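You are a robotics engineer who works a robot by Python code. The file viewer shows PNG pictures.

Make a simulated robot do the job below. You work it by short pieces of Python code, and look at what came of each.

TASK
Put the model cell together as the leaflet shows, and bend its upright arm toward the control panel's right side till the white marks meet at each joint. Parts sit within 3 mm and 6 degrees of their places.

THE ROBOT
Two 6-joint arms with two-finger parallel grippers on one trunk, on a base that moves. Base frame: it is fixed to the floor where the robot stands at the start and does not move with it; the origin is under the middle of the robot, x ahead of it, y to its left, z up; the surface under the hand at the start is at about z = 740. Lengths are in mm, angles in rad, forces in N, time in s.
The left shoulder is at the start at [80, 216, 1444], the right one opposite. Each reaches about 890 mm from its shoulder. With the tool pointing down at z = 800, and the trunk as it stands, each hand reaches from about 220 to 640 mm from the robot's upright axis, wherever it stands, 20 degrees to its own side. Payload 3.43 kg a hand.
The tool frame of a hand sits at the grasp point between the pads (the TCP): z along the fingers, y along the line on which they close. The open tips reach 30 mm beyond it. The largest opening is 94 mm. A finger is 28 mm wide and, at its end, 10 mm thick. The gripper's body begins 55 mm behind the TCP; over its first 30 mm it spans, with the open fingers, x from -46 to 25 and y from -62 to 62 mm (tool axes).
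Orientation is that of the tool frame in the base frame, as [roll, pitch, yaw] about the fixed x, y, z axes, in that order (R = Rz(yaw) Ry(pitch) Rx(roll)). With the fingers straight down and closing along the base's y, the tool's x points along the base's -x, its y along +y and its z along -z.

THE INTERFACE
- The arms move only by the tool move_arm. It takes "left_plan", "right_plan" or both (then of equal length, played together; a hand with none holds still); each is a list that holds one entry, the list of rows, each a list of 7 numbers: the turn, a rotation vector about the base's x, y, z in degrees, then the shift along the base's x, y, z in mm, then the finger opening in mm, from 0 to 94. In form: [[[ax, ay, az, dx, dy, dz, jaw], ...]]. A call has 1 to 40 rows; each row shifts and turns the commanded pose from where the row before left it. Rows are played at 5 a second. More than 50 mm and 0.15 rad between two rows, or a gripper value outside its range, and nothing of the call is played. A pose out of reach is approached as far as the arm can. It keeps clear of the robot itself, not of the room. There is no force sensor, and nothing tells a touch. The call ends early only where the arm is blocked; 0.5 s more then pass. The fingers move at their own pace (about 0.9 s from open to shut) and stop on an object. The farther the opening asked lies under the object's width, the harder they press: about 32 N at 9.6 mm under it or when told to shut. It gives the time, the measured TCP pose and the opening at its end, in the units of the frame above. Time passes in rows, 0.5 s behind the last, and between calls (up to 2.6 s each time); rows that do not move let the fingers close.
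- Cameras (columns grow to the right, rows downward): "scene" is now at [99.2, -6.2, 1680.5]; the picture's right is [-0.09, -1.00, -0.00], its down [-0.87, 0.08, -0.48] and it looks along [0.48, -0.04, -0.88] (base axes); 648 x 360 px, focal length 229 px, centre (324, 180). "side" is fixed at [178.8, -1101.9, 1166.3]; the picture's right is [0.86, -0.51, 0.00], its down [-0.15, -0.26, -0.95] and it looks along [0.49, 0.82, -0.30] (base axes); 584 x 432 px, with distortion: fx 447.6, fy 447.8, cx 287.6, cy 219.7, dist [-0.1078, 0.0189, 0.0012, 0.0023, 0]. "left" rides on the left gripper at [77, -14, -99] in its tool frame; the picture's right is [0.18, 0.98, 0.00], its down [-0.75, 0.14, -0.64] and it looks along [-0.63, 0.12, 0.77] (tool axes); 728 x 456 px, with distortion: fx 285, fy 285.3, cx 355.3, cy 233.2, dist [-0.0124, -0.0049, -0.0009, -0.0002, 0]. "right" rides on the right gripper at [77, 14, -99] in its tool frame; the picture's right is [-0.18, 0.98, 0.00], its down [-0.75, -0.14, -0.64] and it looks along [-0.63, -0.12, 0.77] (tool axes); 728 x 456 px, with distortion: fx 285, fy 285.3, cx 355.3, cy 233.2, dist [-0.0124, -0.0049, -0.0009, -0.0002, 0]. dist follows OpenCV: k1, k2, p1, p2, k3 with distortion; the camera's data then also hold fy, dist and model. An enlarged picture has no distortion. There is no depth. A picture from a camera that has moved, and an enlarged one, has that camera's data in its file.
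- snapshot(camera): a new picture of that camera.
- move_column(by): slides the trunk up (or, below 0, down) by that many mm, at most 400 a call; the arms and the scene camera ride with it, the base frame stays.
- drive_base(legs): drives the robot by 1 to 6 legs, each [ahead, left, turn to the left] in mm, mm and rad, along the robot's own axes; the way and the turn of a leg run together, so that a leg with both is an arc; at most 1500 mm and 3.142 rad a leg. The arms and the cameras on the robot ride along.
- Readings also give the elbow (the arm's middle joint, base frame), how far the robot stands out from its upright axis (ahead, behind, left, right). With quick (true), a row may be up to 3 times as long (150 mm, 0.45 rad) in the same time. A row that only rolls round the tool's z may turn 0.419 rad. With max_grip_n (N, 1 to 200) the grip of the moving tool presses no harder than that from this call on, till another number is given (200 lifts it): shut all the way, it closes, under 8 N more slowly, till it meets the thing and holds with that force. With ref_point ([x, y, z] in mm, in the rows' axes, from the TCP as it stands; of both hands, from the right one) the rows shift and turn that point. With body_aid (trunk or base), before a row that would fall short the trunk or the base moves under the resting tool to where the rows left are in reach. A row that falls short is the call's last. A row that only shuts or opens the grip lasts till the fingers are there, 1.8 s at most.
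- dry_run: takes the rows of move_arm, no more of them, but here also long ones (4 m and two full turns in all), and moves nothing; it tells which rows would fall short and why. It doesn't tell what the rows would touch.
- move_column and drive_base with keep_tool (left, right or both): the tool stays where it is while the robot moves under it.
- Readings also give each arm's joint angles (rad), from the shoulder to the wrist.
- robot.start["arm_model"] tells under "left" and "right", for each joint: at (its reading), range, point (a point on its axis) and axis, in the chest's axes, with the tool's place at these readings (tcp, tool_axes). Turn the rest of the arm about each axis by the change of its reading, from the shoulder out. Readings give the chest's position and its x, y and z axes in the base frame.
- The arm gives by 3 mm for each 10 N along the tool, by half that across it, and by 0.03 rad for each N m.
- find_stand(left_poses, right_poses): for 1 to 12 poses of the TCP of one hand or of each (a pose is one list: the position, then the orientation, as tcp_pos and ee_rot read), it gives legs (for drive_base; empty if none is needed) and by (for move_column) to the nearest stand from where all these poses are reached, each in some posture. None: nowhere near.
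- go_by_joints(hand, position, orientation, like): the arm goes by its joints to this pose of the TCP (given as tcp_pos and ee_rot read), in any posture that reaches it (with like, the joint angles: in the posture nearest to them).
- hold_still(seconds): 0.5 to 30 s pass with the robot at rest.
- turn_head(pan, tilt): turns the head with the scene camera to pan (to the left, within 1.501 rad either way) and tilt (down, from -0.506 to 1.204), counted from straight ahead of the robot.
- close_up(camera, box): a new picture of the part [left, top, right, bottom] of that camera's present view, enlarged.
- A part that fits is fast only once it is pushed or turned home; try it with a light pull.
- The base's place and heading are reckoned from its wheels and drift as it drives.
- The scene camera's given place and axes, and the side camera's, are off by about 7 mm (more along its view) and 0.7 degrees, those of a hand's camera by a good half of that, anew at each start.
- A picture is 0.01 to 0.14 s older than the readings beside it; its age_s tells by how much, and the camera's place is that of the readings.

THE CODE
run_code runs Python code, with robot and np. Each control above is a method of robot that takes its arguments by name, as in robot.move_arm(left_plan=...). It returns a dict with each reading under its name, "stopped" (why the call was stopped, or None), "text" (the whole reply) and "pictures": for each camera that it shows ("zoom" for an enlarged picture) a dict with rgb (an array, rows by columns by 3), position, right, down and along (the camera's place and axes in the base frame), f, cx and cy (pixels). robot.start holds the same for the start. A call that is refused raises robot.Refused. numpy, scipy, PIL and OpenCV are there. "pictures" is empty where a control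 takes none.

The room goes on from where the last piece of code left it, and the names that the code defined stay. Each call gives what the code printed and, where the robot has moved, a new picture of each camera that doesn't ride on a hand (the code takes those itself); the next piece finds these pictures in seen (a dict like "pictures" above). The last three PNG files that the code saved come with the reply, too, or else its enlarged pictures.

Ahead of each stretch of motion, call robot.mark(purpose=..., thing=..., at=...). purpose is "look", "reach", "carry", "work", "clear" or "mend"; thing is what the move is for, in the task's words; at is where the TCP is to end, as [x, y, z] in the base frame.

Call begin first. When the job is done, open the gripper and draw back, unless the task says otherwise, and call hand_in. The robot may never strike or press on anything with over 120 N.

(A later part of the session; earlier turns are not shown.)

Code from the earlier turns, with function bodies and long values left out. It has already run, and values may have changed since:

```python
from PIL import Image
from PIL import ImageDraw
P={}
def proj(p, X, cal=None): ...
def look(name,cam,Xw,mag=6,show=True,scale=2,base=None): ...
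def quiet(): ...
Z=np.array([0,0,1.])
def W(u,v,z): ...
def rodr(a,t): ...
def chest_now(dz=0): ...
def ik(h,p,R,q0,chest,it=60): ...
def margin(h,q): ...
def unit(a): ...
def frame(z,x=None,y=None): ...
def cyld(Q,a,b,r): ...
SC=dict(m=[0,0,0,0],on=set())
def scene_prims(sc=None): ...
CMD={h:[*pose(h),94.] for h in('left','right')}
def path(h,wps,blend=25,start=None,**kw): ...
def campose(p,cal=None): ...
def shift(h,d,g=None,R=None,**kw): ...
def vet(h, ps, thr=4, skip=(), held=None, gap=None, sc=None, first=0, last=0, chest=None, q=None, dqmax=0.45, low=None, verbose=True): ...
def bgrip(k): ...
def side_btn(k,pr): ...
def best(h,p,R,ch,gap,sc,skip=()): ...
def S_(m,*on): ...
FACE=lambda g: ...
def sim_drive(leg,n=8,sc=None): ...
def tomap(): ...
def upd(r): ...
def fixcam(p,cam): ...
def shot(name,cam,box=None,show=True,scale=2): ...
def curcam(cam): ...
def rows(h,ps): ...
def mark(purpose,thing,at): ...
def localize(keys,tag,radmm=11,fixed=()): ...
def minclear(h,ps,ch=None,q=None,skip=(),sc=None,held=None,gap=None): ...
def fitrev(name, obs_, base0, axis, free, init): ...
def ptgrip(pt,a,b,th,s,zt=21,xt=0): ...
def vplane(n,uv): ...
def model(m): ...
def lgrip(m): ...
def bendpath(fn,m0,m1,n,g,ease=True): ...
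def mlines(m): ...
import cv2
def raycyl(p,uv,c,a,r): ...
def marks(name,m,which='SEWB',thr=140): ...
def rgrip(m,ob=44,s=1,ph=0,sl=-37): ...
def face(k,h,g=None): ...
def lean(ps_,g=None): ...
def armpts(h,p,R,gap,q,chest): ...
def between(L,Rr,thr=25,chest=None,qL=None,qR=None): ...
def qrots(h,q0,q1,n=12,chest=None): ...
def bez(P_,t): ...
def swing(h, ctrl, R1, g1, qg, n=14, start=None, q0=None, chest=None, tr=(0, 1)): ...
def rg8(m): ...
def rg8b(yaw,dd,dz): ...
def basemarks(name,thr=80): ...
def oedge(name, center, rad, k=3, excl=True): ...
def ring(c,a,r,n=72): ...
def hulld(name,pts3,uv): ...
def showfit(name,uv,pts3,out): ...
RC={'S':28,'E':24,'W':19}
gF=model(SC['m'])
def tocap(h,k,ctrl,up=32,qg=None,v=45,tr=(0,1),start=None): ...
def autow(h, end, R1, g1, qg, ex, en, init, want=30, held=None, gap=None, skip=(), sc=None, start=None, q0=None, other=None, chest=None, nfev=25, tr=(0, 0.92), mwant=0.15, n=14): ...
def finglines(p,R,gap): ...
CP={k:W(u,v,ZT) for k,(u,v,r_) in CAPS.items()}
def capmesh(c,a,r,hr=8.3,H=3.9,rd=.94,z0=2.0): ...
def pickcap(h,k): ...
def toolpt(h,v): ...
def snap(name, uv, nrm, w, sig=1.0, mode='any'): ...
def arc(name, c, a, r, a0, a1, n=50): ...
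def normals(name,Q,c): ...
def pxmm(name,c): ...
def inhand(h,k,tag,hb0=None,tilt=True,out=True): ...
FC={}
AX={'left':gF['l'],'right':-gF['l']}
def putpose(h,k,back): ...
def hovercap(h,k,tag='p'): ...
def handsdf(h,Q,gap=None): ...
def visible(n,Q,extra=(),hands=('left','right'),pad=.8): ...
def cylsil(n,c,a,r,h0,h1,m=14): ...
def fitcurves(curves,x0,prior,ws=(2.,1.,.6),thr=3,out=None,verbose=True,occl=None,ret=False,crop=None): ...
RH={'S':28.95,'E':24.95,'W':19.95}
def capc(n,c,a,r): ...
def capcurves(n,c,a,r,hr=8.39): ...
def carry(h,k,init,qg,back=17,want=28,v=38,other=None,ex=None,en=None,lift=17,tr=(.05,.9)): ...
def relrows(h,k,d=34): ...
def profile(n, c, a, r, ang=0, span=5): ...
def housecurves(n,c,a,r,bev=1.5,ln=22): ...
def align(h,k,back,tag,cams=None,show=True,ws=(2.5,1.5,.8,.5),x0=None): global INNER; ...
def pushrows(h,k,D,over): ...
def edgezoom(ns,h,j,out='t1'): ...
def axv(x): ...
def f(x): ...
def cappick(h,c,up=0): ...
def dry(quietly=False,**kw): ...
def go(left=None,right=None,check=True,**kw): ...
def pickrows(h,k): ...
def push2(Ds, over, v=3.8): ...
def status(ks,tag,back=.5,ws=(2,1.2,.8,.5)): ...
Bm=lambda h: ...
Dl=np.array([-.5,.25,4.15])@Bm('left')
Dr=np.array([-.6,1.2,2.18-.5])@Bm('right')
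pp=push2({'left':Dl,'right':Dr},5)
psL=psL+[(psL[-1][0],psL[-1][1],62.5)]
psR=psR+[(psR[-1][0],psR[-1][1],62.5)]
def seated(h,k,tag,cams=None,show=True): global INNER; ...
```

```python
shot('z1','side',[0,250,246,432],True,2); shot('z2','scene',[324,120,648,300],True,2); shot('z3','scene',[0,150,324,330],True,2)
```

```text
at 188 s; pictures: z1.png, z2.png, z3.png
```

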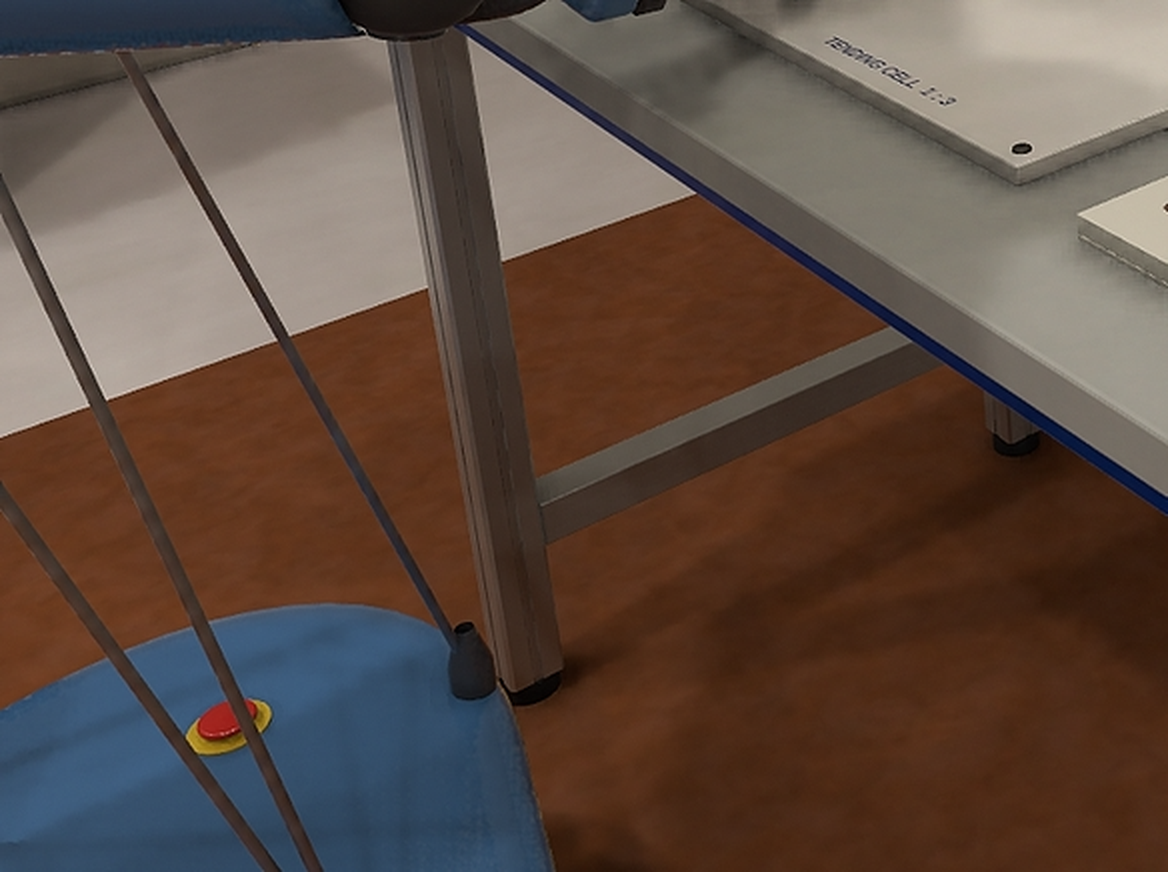

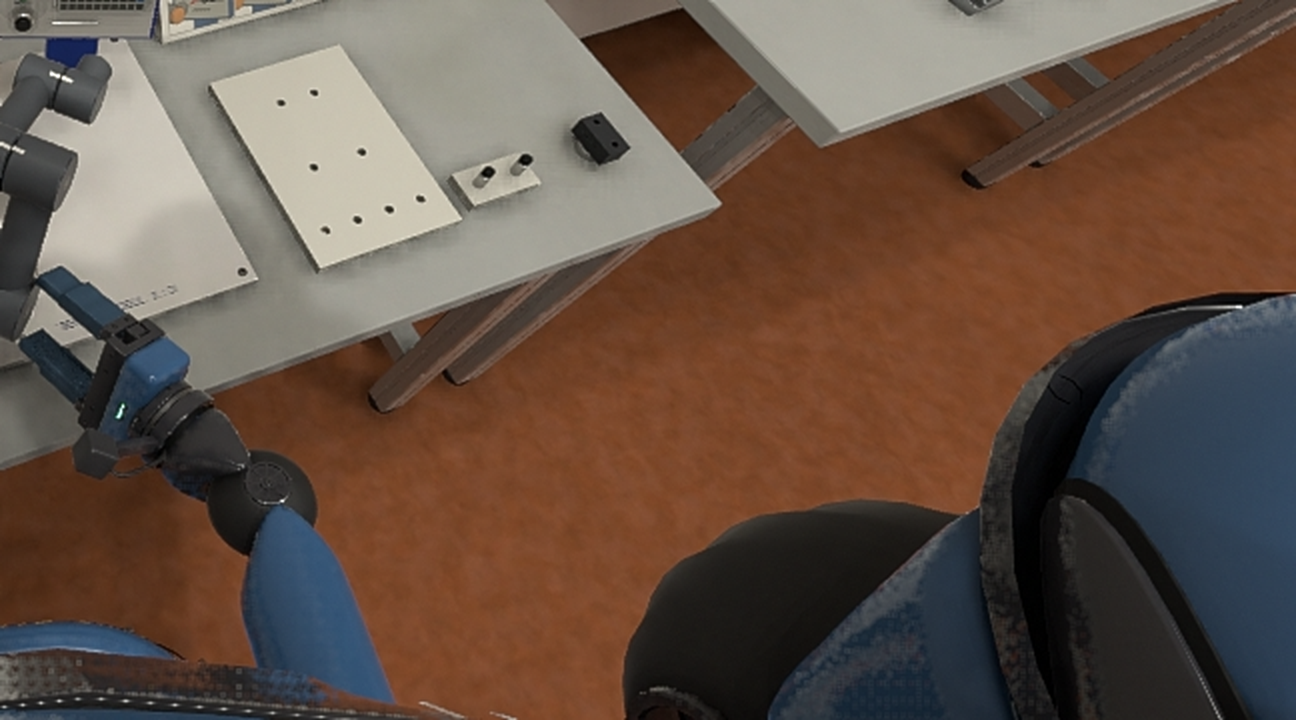

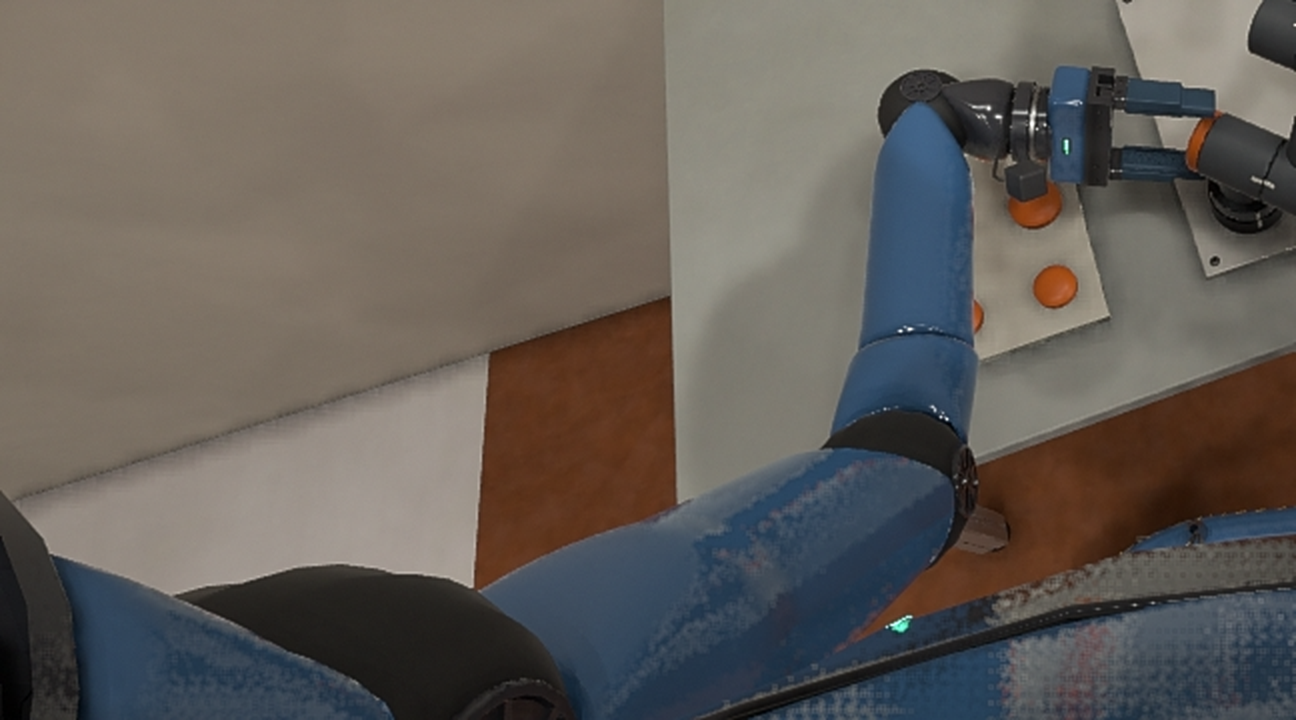

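```python
shot('z4','left',None,True,2); shot('z5','side',[146,324,292,432],True,2); shot('z6','side',[438,324,584,432],True,2)
```

```text
at 188 s; pictures: z4.png, z5.png, z6.png
```

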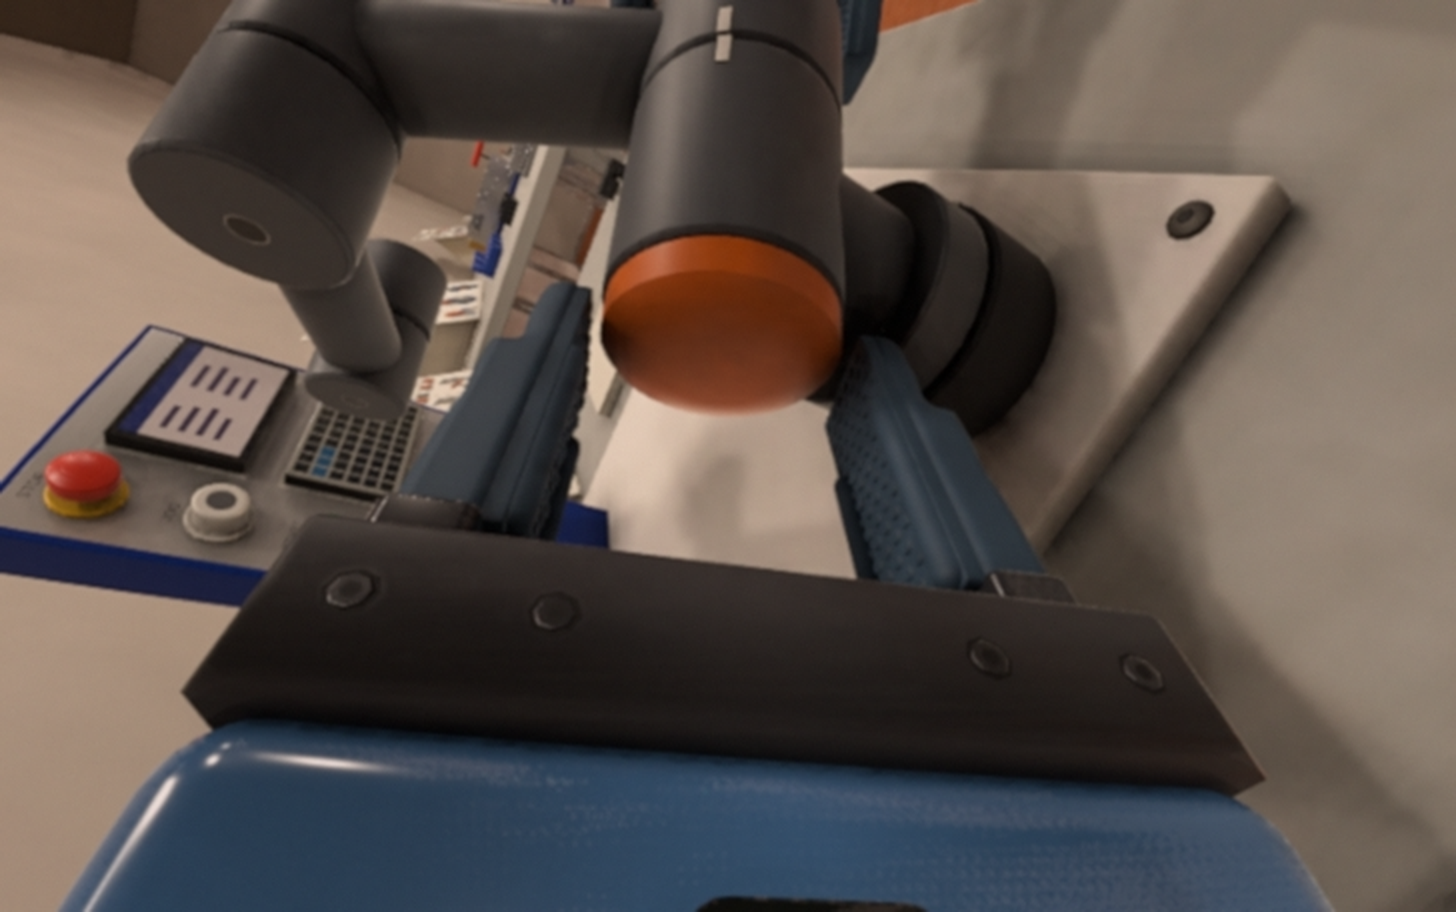

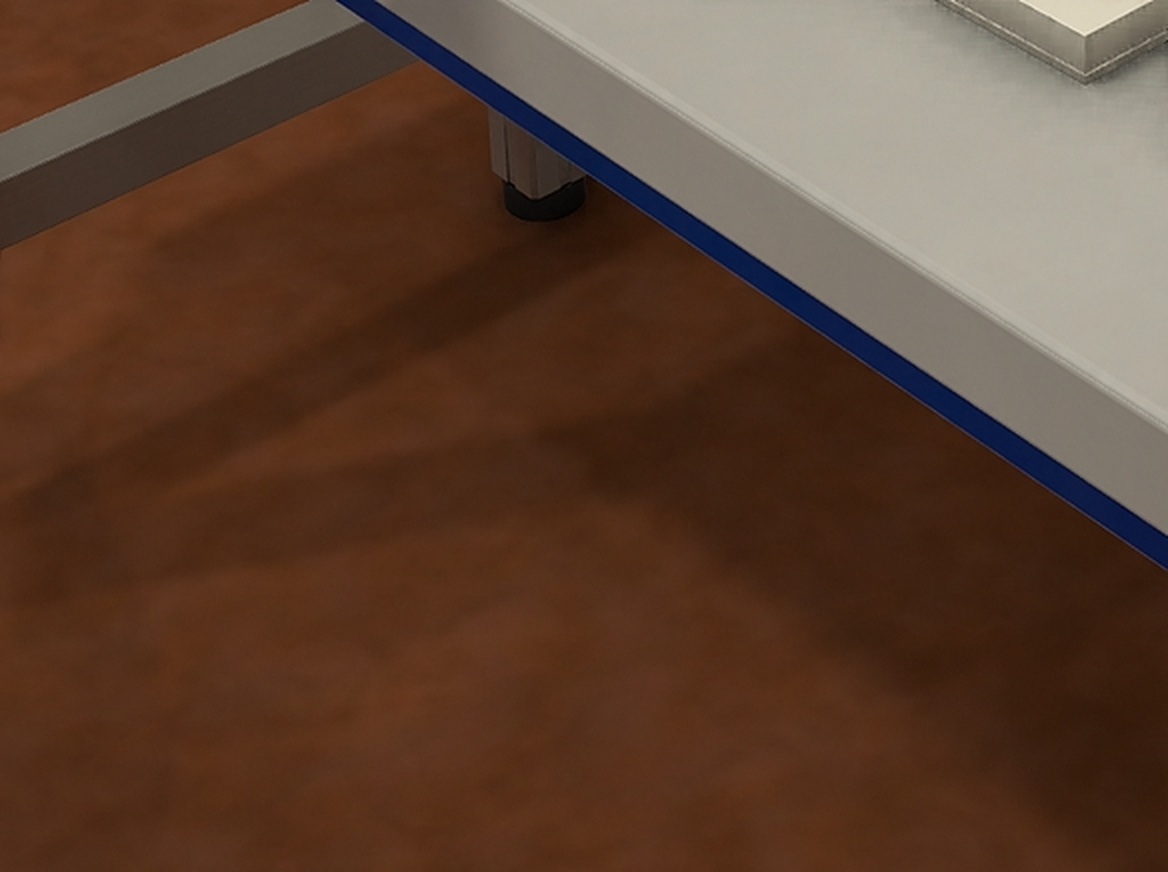

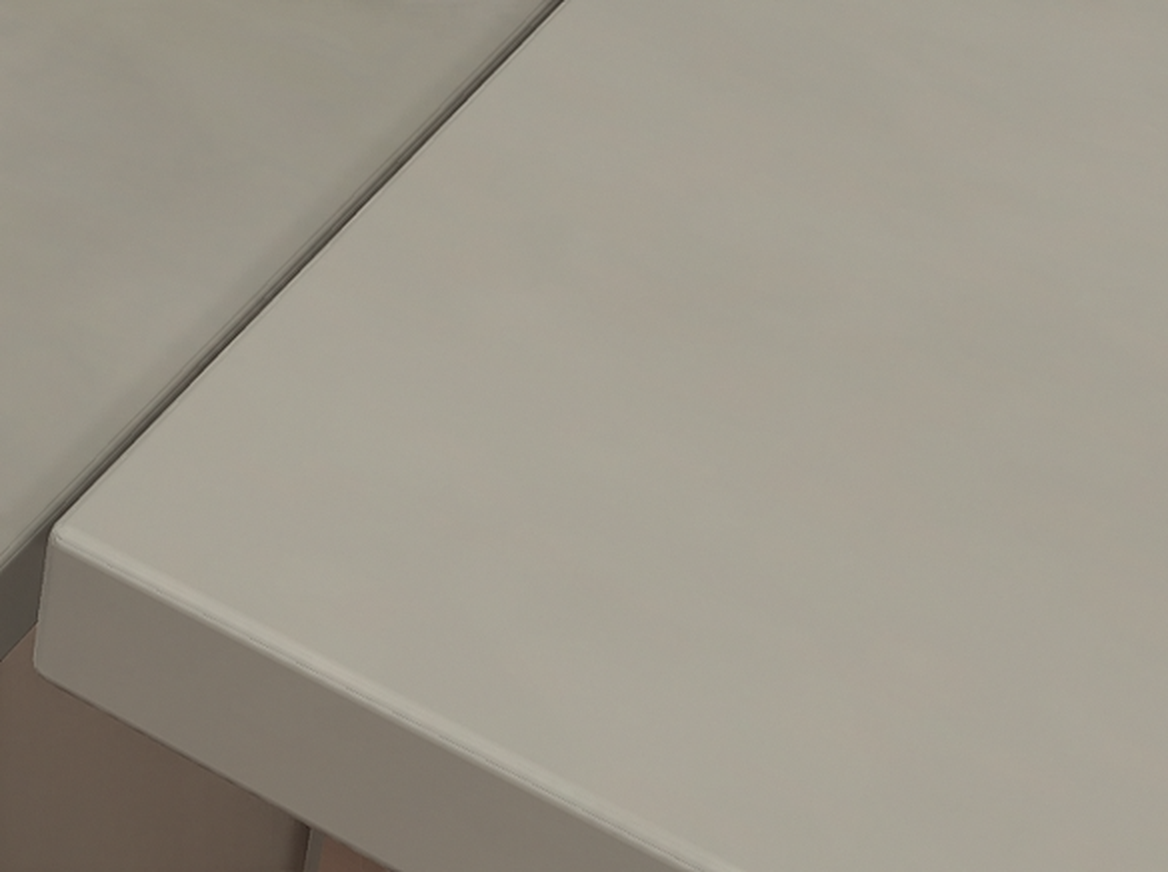

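```python
tiles=[]
for n in('bS1_right','cS1_right','eS1_right','fS1_right','gS1_right'):
    p=P[n]; im=p['rgb']; 
    # centre on the cap's widest point, found by colour
    sc_=(im[...,0].astype(float)-im[...,2])/(im.sum(2)+25); m=(sc_>.25).astype(np.uint8); k,lab,st_,ce=cv2.connectedComponentsWithStats(m); i=1+np.argmax(st_[1:,4]); x,y,w,h_=st_[i,:4]
    row=[]
    for u,v in((x,y+.42*h_),(x+w/2,y),(x+w,y+.3*h_)):
        row.append(np.array(Image.fromarray(im).crop((int(u-40),int(v-30),int(u+40),int(v+30))).resize((320,240),Image.BICUBIC).point(lambda v:int(255*(v/255)**.55))))
    tiles.append(np.hstack(row))
Image.fromarray(np.vstack(tiles)).save('t1.png')
```

```text
at 188 s; pictures: t1.png
```

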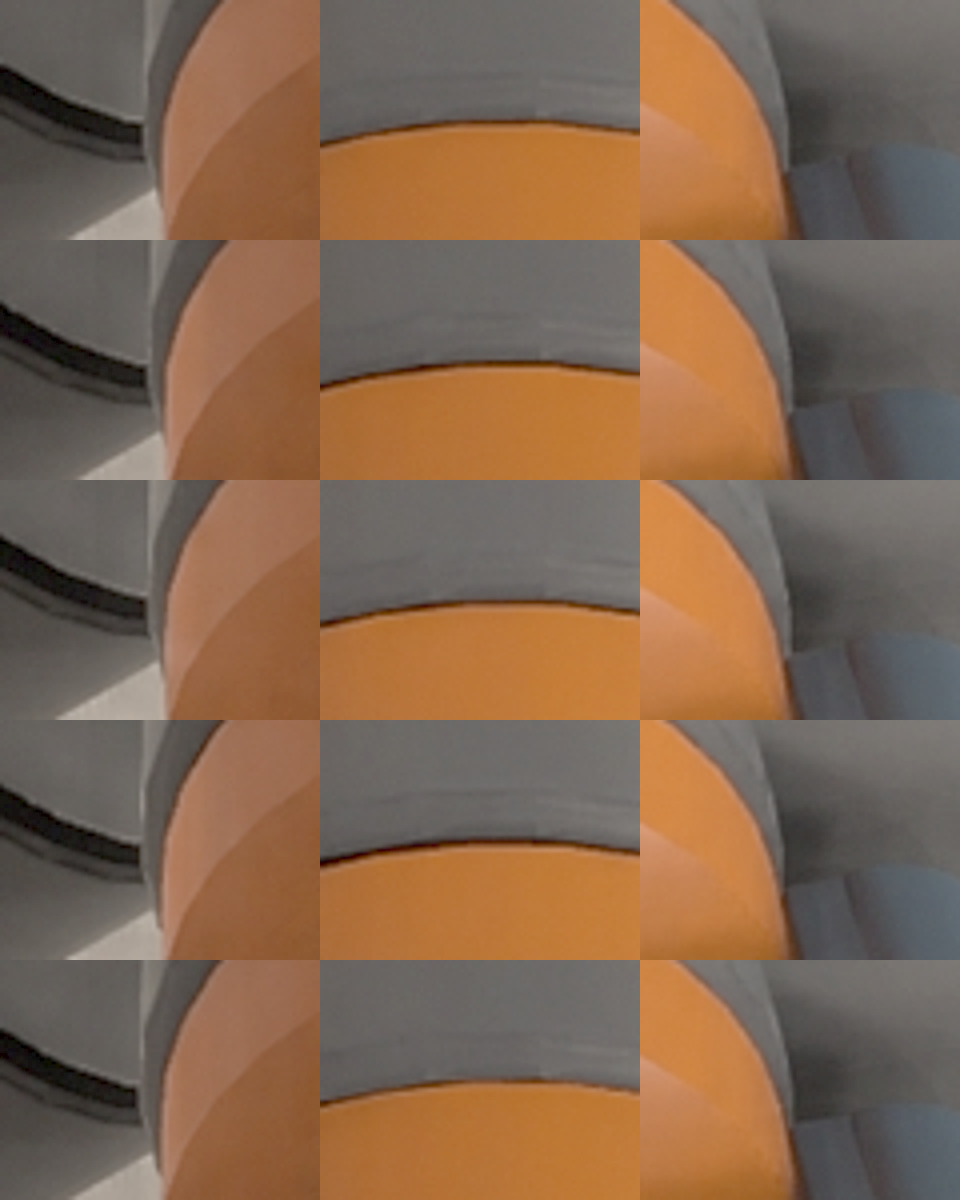

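```python
SC['on']|={'SL'}
pL,RL,_=CMD['left']; pw,Rw=cappick('left',CP['E2']+np.array([0,0,0]),0); pw=W(60,235,960)
w=swing('left',[pL+50*AX['left'],pL+90*AX['left']+60*Z,pw],Rw,66,[.2,0,1.9,0,-1.4,0],tr=(.15,1))
psL=path('left',w,blend=10,v=38,v0=6)
p0,R0,_=CMD['right']; Rd=frame(unit(-Z+.25*np.array([1,0,0.])),x=np.array([-1.,0,0])); pr_=np.array([370,-330,940.])
w=swing('right',[p0+25*AX['right'],np.array([420,-150,860.]),np.array([420,-260,930.]),pr_],Rd,72,[-.3,-.2,2.1,0,-1.6,0],tr=(.12,.95))
psR=path('right',w,blend=10,v=38,v0=6)
vet('left',psL,first=3,low=0); vet('right',psR,first=3,low=0); between(psL,psR); dry(left=psL,right=psR); quiet()
```

```text
Traceback (most recent call last):
  File "code160", line 6, in <module>
    w=swing('right',[p0+25*AX['right'],np.array([420,-150,860.]),np.array([420,-260,930.]),pr_],Rd,72,[-.3,-.2,2.1,0,-1.6,0],tr=(.12,.95))
  File "code107", line 9, in swing
    chest=chest or chest_now(); st=start or CMD[h]; qa=ik(h,st[0],st[1],qnow(h) if q0 is None else q0,chest)[0]; qb,e=ik(h,ctrl[-1],R1,qg,chest); assert e<.5
                                                                                                                                                         ^^^^
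AssertionError
at 188 s; pictures: none, as the robot has not moved
```

```python
for pr_,tl_ in(([350,-360,860.],.2),([370,-370,870.],.25),([380,-380,880.],.3)):
    Rd=frame(unit(-Z+tl_*np.array([1,0,0.])),x=np.array([-1.,0,0])); pr_=np.array(pr_); q,e=ik('right',pr_,Rd,[-.3,-.2,2.1,0,-1.6,0],chest_now()); print(pr_,e.round(1),q.round(2),margin('right',q).min().round(2))
    if e<.5 and margin('right',q).min()>.15: break
w=swing('right',[p0+25*AX['right'],np.array([425,-150,860.]),np.array([420,-260,890.]),pr_],Rd,72,q,tr=(.12,.95))
psR=path('right',w,blend=10,v=38,v0=6)
vet('left',psL,first=3,low=0); vet('right',psR,first=3,low=0); between(psL,psR); dry(left=psL,right=psR); quiet()
```

```text
[ 350. -360.  860.] 0.0 [ 0.5  -0.17  2.26  0.1  -1.91 -0.47] 0.1
[ 370. -370.  870.] 0.0 [ 0.52 -0.12  2.24  0.13 -1.9  -0.47] 0.11
[ 380. -380.  880.] 0.0 [ 0.55 -0.1   2.24  0.16 -1.89 -0.48] 0.12
left 17 rows; ik err 0.0 margin 0.04 min|j6| 1.76 max dq 0.11 q end [ 0.19 -0.14  2.52 -0.03 -1.89  0.05] [(2.2, 0, ('fing', 'msh')), (14.3, 0, ('fing', 'mbase')), (34.6, 0, ('body', 'E1')), (39.5, 0, ('body', 'ctray'))]
right 20 rows; ik err 0.0 margin 0.12 min|j6| 0.62 max dq 0.1 q end [ 0.55 -0.1   2.24  0.16 -1.89 -0.48] [(9.9, 0, ('fing', 'msh')), (10.5, 0, ('fing', 'mup')), (44.5, 0, ('fing', 'plate')), (46.7, 0, ('body', 'table'))]
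between arms 127 at row 0
every row is in reach
at 188 s; pictures: scene, side, q.png
```

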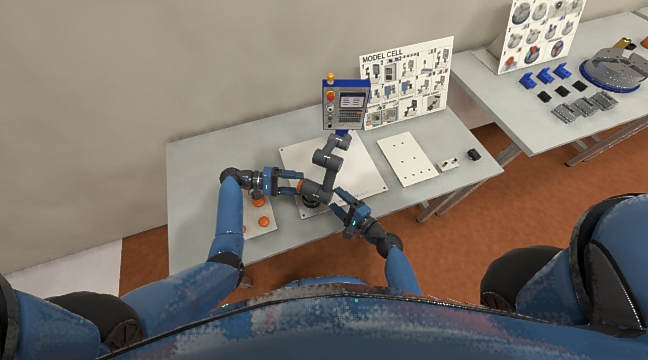

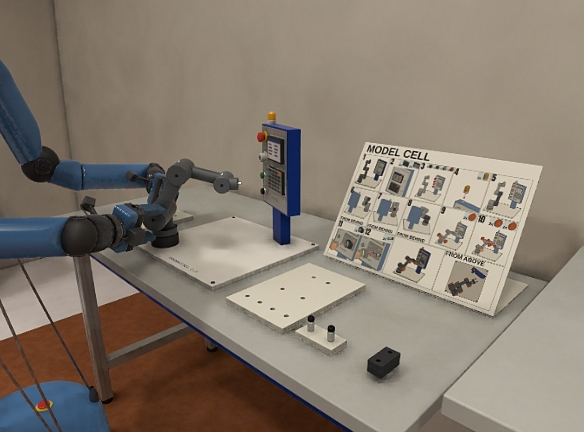

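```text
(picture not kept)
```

```python
pw=W(100,270,900); st=(pL+22*AX['left'],RL,70.)
w=swing('left',[pL+55*AX['left'],pL+110*AX['left']+40*Z,pw],Rw,66,[.2,0,1.9,0,-1.4,0],tr=(.05,1),start=st)
psL=[(pL,RL,70.)]+path('left',[st]+w,blend=10,v=38,v0=6,start=(pL,RL,70.)); psR=[(p0,R0,66.)]+[(p,R,max(g_,66)) for p,R,g_ in psR]
vet('left',psL,first=2,low=0); vet('right',psR,first=3,low=0); between(psL,psR)
mark('look','fallen large orange cap',pr_); go(left=psL,right=psR)
shot('z3','right',None,True,2); shot('z2','scene',[240,130,564,310],True,2)
```

```text
left 18 rows; ik err 0.0 margin 0.21 min|j6| 1.67 max dq 0.1 q end [ 0.33 -0.14  2.29  0.03 -1.67 -0.06] [(2.2, 0, ('fing', 'mbase')), (5.1, 0, ('fing', 'msh')), (33.6, 1, ('body', 'E1')), (38.0, 1, ('body', 'ctray'))]
right 21 rows; ik err 0.0 margin 0.12 min|j6| 0.55 max dq 0.1 q end [ 0.55 -0.1   2.24  0.16 -1.89 -0.48] [(2.6, 0, ('fing', 'mup')), (2.8, 0, ('fing', 'msh')), (42.2, 0, ('fing', 'plate')), (42.3, 0, ('fing', 'mbase'))]
between arms 106 at row 0
left [430.1 310.5 900.1] err [ 1.04 -1.    0.1 ] [ 0.24 -0.02  0.11] gap 66.6 q [ 0.32 -0.14  2.3   0.03 -1.67 -0.06]
right [ 377.8 -380.2  880.1] err [-2.2 -0.2  0.1] [ 0.03 -0.2  -0.28] gap 71.3 q [ 0.56 -0.1   2.25  0.16 -1.89 -0.49]
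chest [-3.0, -12.4, 1300.3] t 192.8 stopped None
at 193 s; pictures: scene, side, z3.png, z2.png
```

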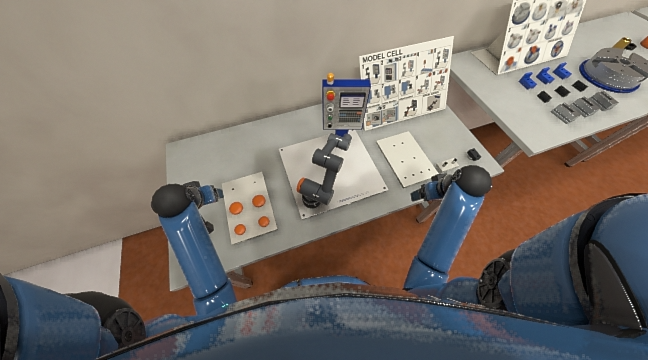

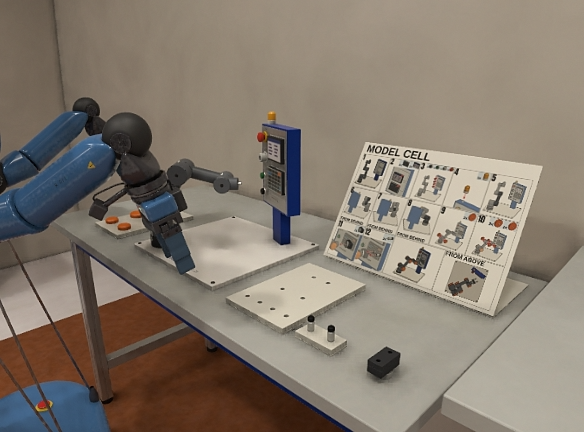

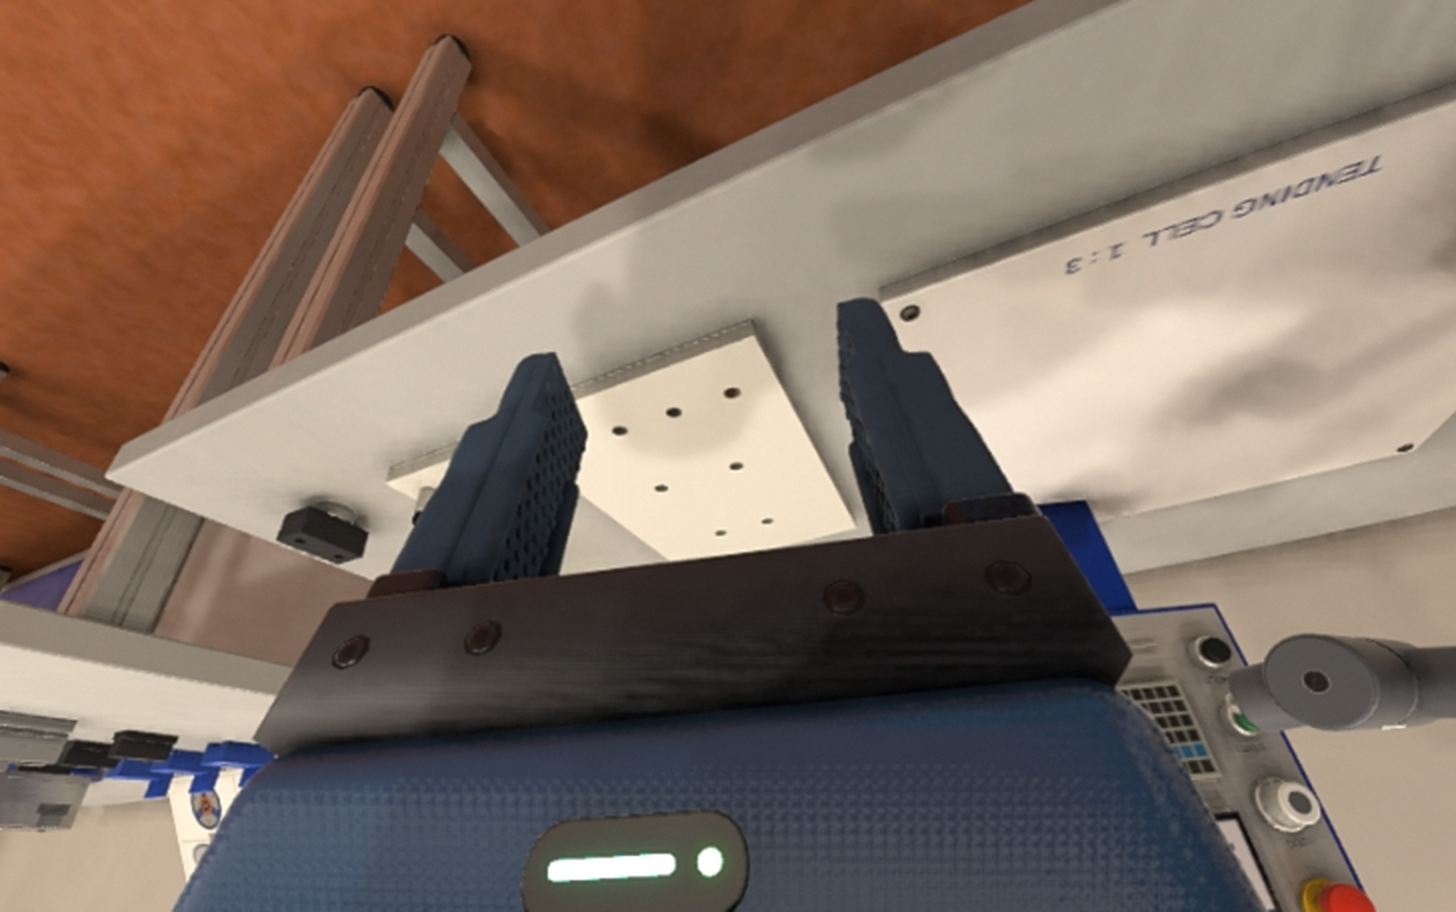

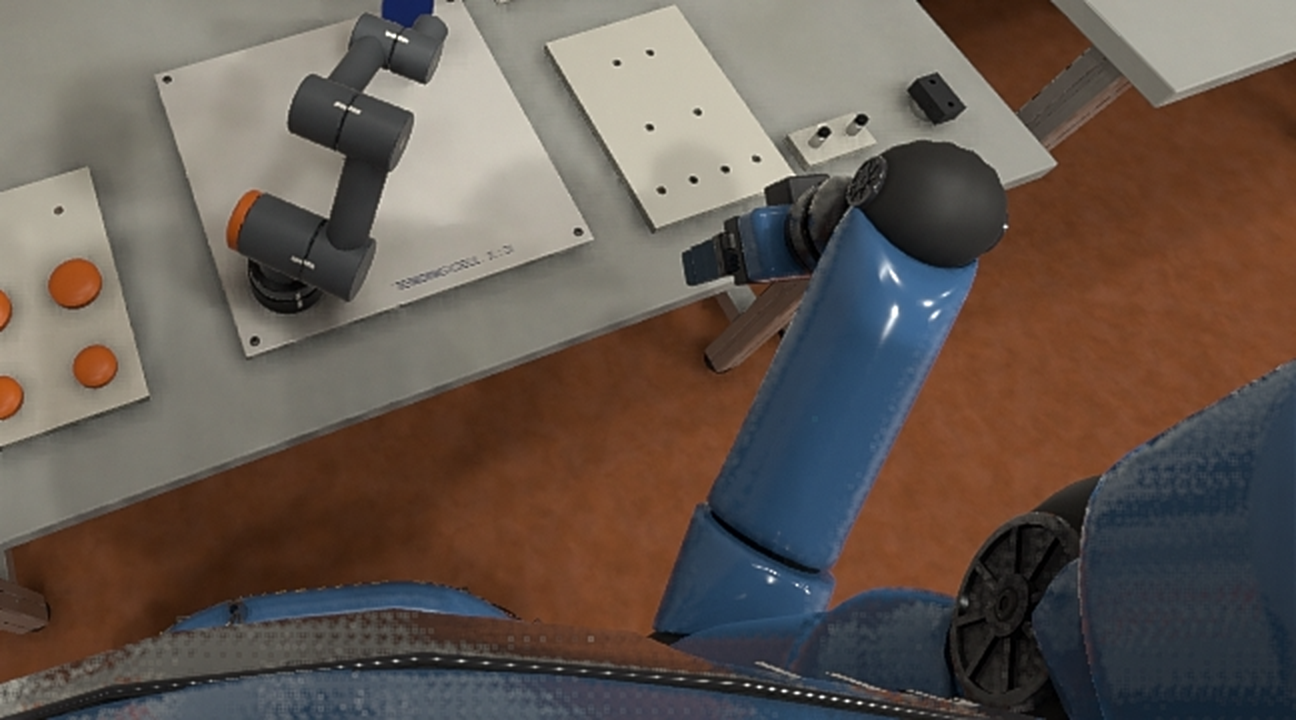

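```python
p0,R0,g_=CMD['right']; n=9; tt=np.cumsum(np.minimum(np.minimum((np.arange(n)+.7)/1.5,(n-np.arange(n)-.3)/1.5),1)); tt/=tt[-1]
psR=[(p0,R0@rodr([0,0,1],2.95*t),g_) for t in tt]
q=vet('right',psR,dqmax=.45)
mark('look','fallen large orange cap',p0); go(right=psR)
shot('z3','right',None,True,2); shot('z4','left',None,True,2)
```

```text
right 9 rows; ik err 0.0 margin 0.12 min|j6| 1.89 max dq 0.37 q end [ 0.55 -0.1   2.24  0.16 -1.89  2.47] [(108.1, 6, ('fing', 'table')), (119.9, 3, ('fing', 'btray')), (126.7, 1, ('fing', 'plate')), (191.6, 6, ('body', 'table'))]
left [430.2 310.5 900.1] err [ 1.14 -1.    0.1 ] [ 0.24 -0.02  0.11] gap 66.6 q [ 0.32 -0.14  2.3   0.03 -1.67 -0.06]
right [ 378.6 -380.6  879.8] err [-1.4 -0.6 -0.2] [ 0.04 -0.05 -0.24] gap 71.3 q [ 0.55 -0.1   2.24  0.16 -1.89  2.47]
chest [-2.9, -12.5, 1300.3] t 195.2 stopped None
at 195 s; pictures: scene, side, z3.png, z4.png
```

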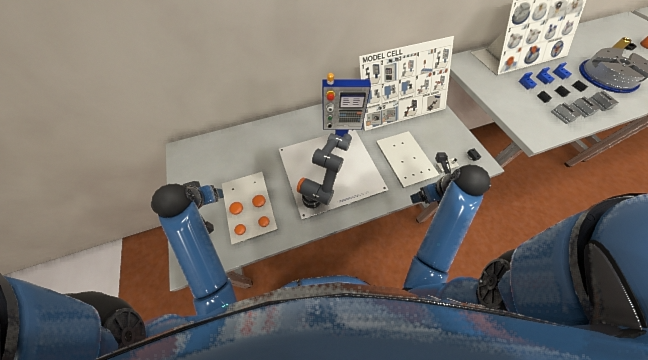

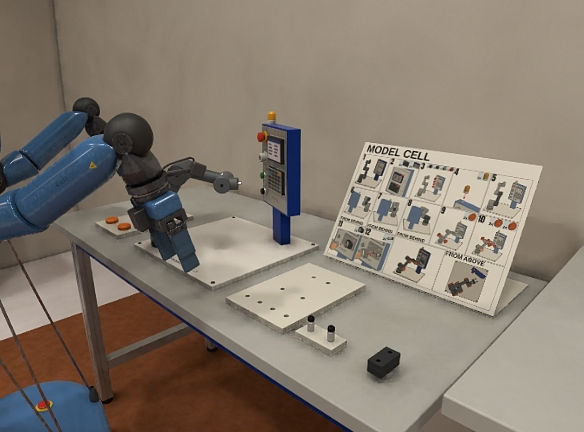

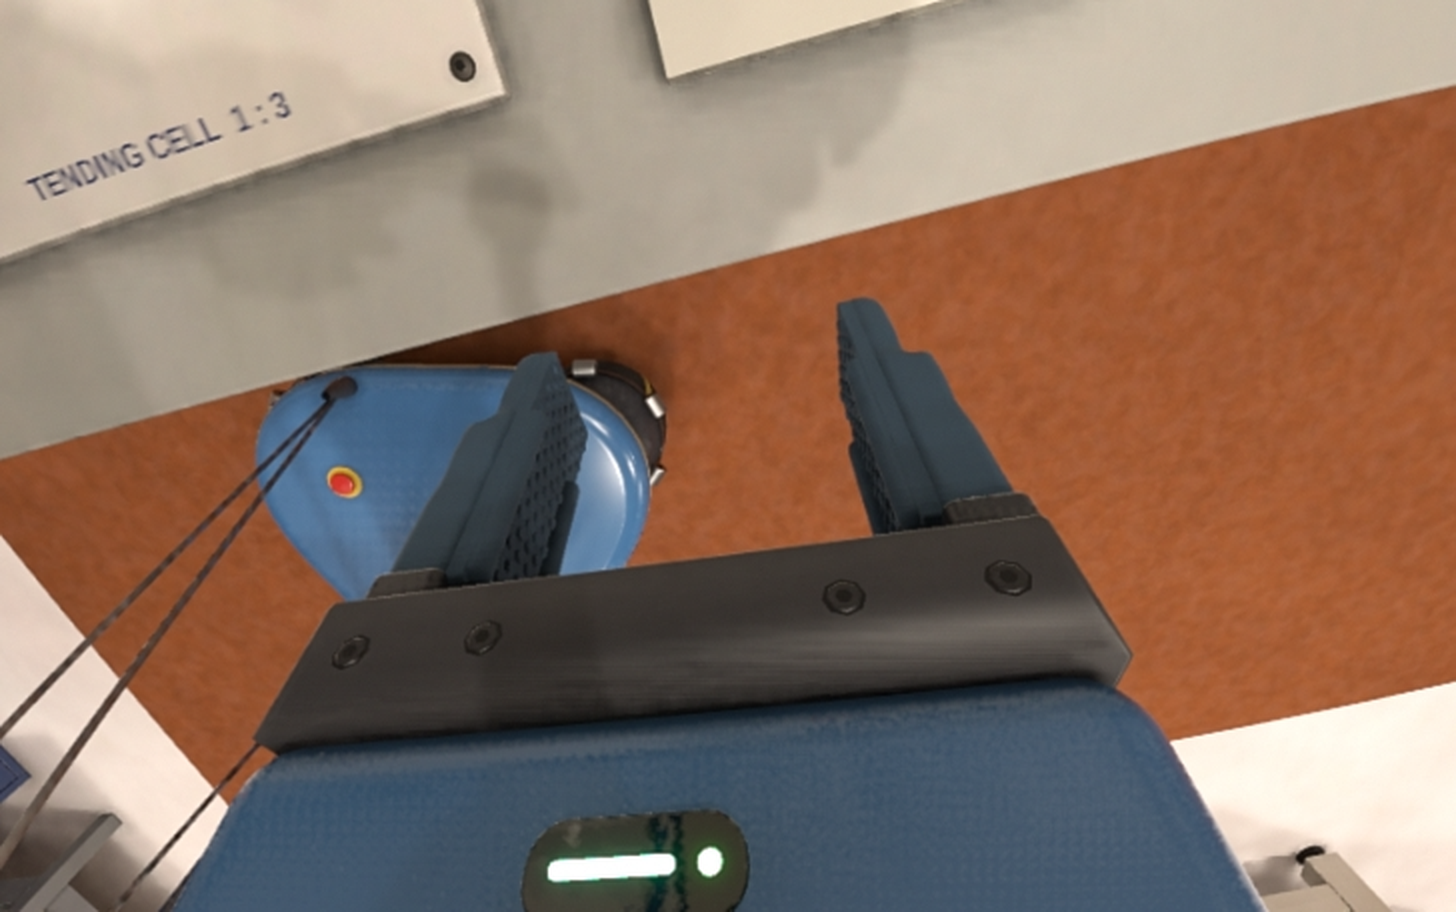

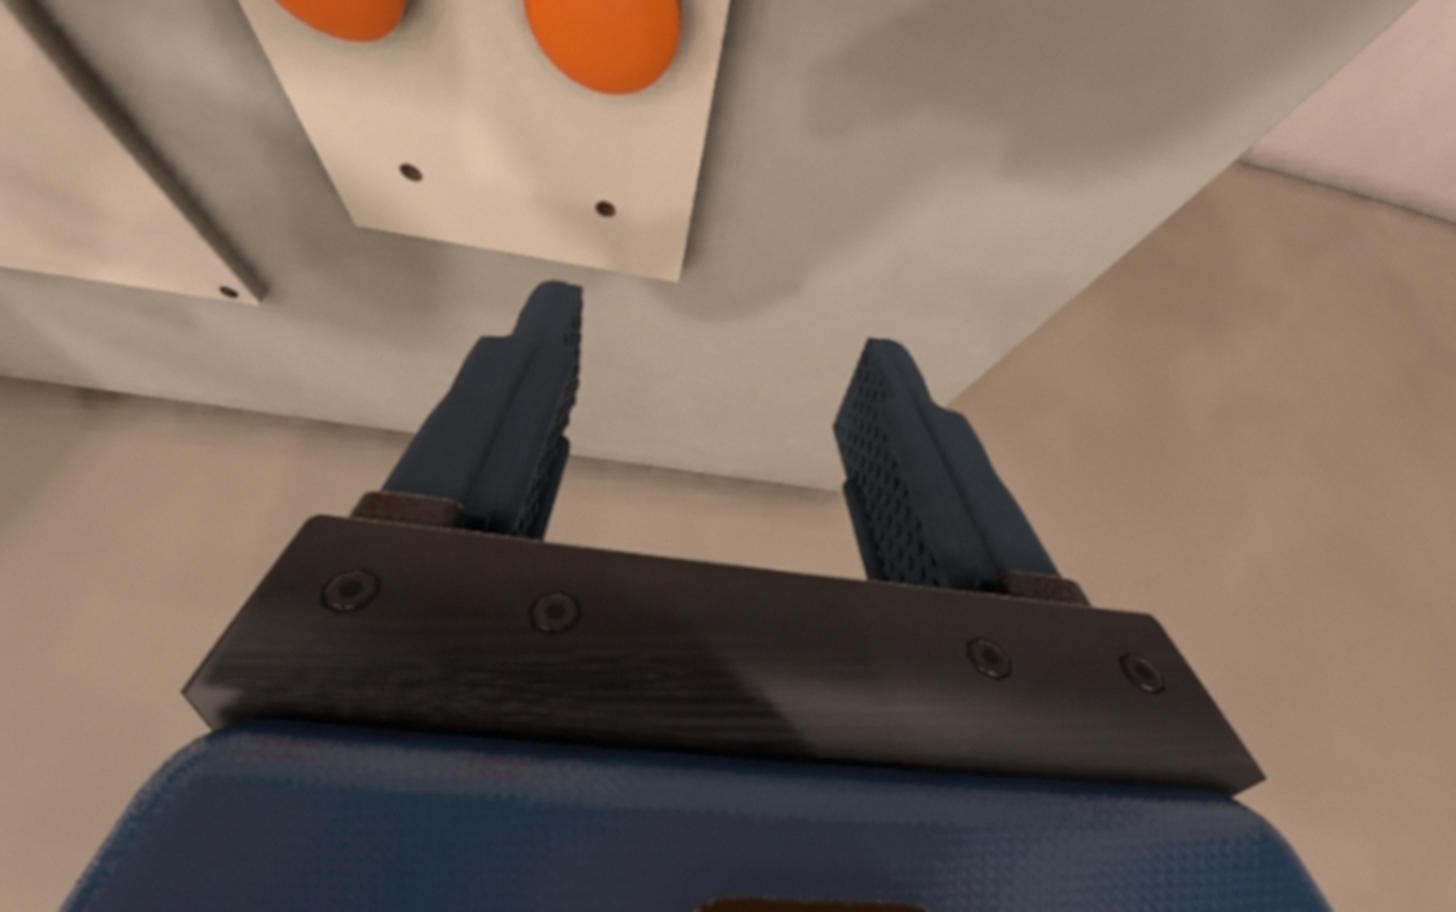

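```python
shot('z5','side',[200,170,394,314],True,2); shot('z6','side',[390,220,584,364],True,2)
shot('zs','scene',None,False,2); shot('zd','side',None,False,2)
def mosaic(names,z=0,x0=-1200,x1=1400,y0=-2000,y1=1400,st=4):
    xs=np.arange(x1,x0,-st); ys=np.arange(y1,y0,-st); Q=np.stack(np.meshgrid(xs,ys,indexing='ij'),-1).reshape(-1,2); Q=np.c_[Q,np.full(len(Q),z)]; out=np.zeros((len(Q),3),np.uint8); got=np.zeros(len(Q),bool)
    for n in names:
        p=P[n]; c,R=campose(p); Y=(Q-c)@R; uv=proj(p,Q)/p['scale']; H_,W_=p['rgb'].shape[:2]
        ok=(Y[:,2]>50)&(abs(Y[:,0])<1.6*Y[:,2])&(abs(Y[:,1])<1.1*Y[:,2])&(uv[:,0]>=0)&(uv[:,0]<W_)&(uv[:,1]>=0)&(uv[:,1]<H_); col=np.zeros((len(Q),3)); col[ok]=p['rgb'][uv[ok,1].astype(int),uv[ok,0].astype(int)]
        fl=ok&((col[:,0]-col[:,2])/(col.sum(1)+25)>.24)&~got; out[fl]=col[fl]; got|=fl
    im=Image.fromarray(out.reshape(len(xs),len(ys),3)); d=ImageDraw.Draw(im); T=lambda q:((y1-q[1])/st,(x1-q[0])/st)
    d.line([T(W(u,v,0)) for u,v in((-92,-823),(525,-823),(525,462),(-92,462),(-92,-823))],fill=(0,255,255)); d.ellipse([*T((300,300)),*T((-300,-300))],outline=(0,255,0))
    return im
P['zr2']=P['z3']
mosaic(['zr2','zs','zd','z2','z1','a0']).resize((1275,975)).save('t1.png')
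```

```text
at 195 s; pictures: z5.png, z6.png, t1.png
```

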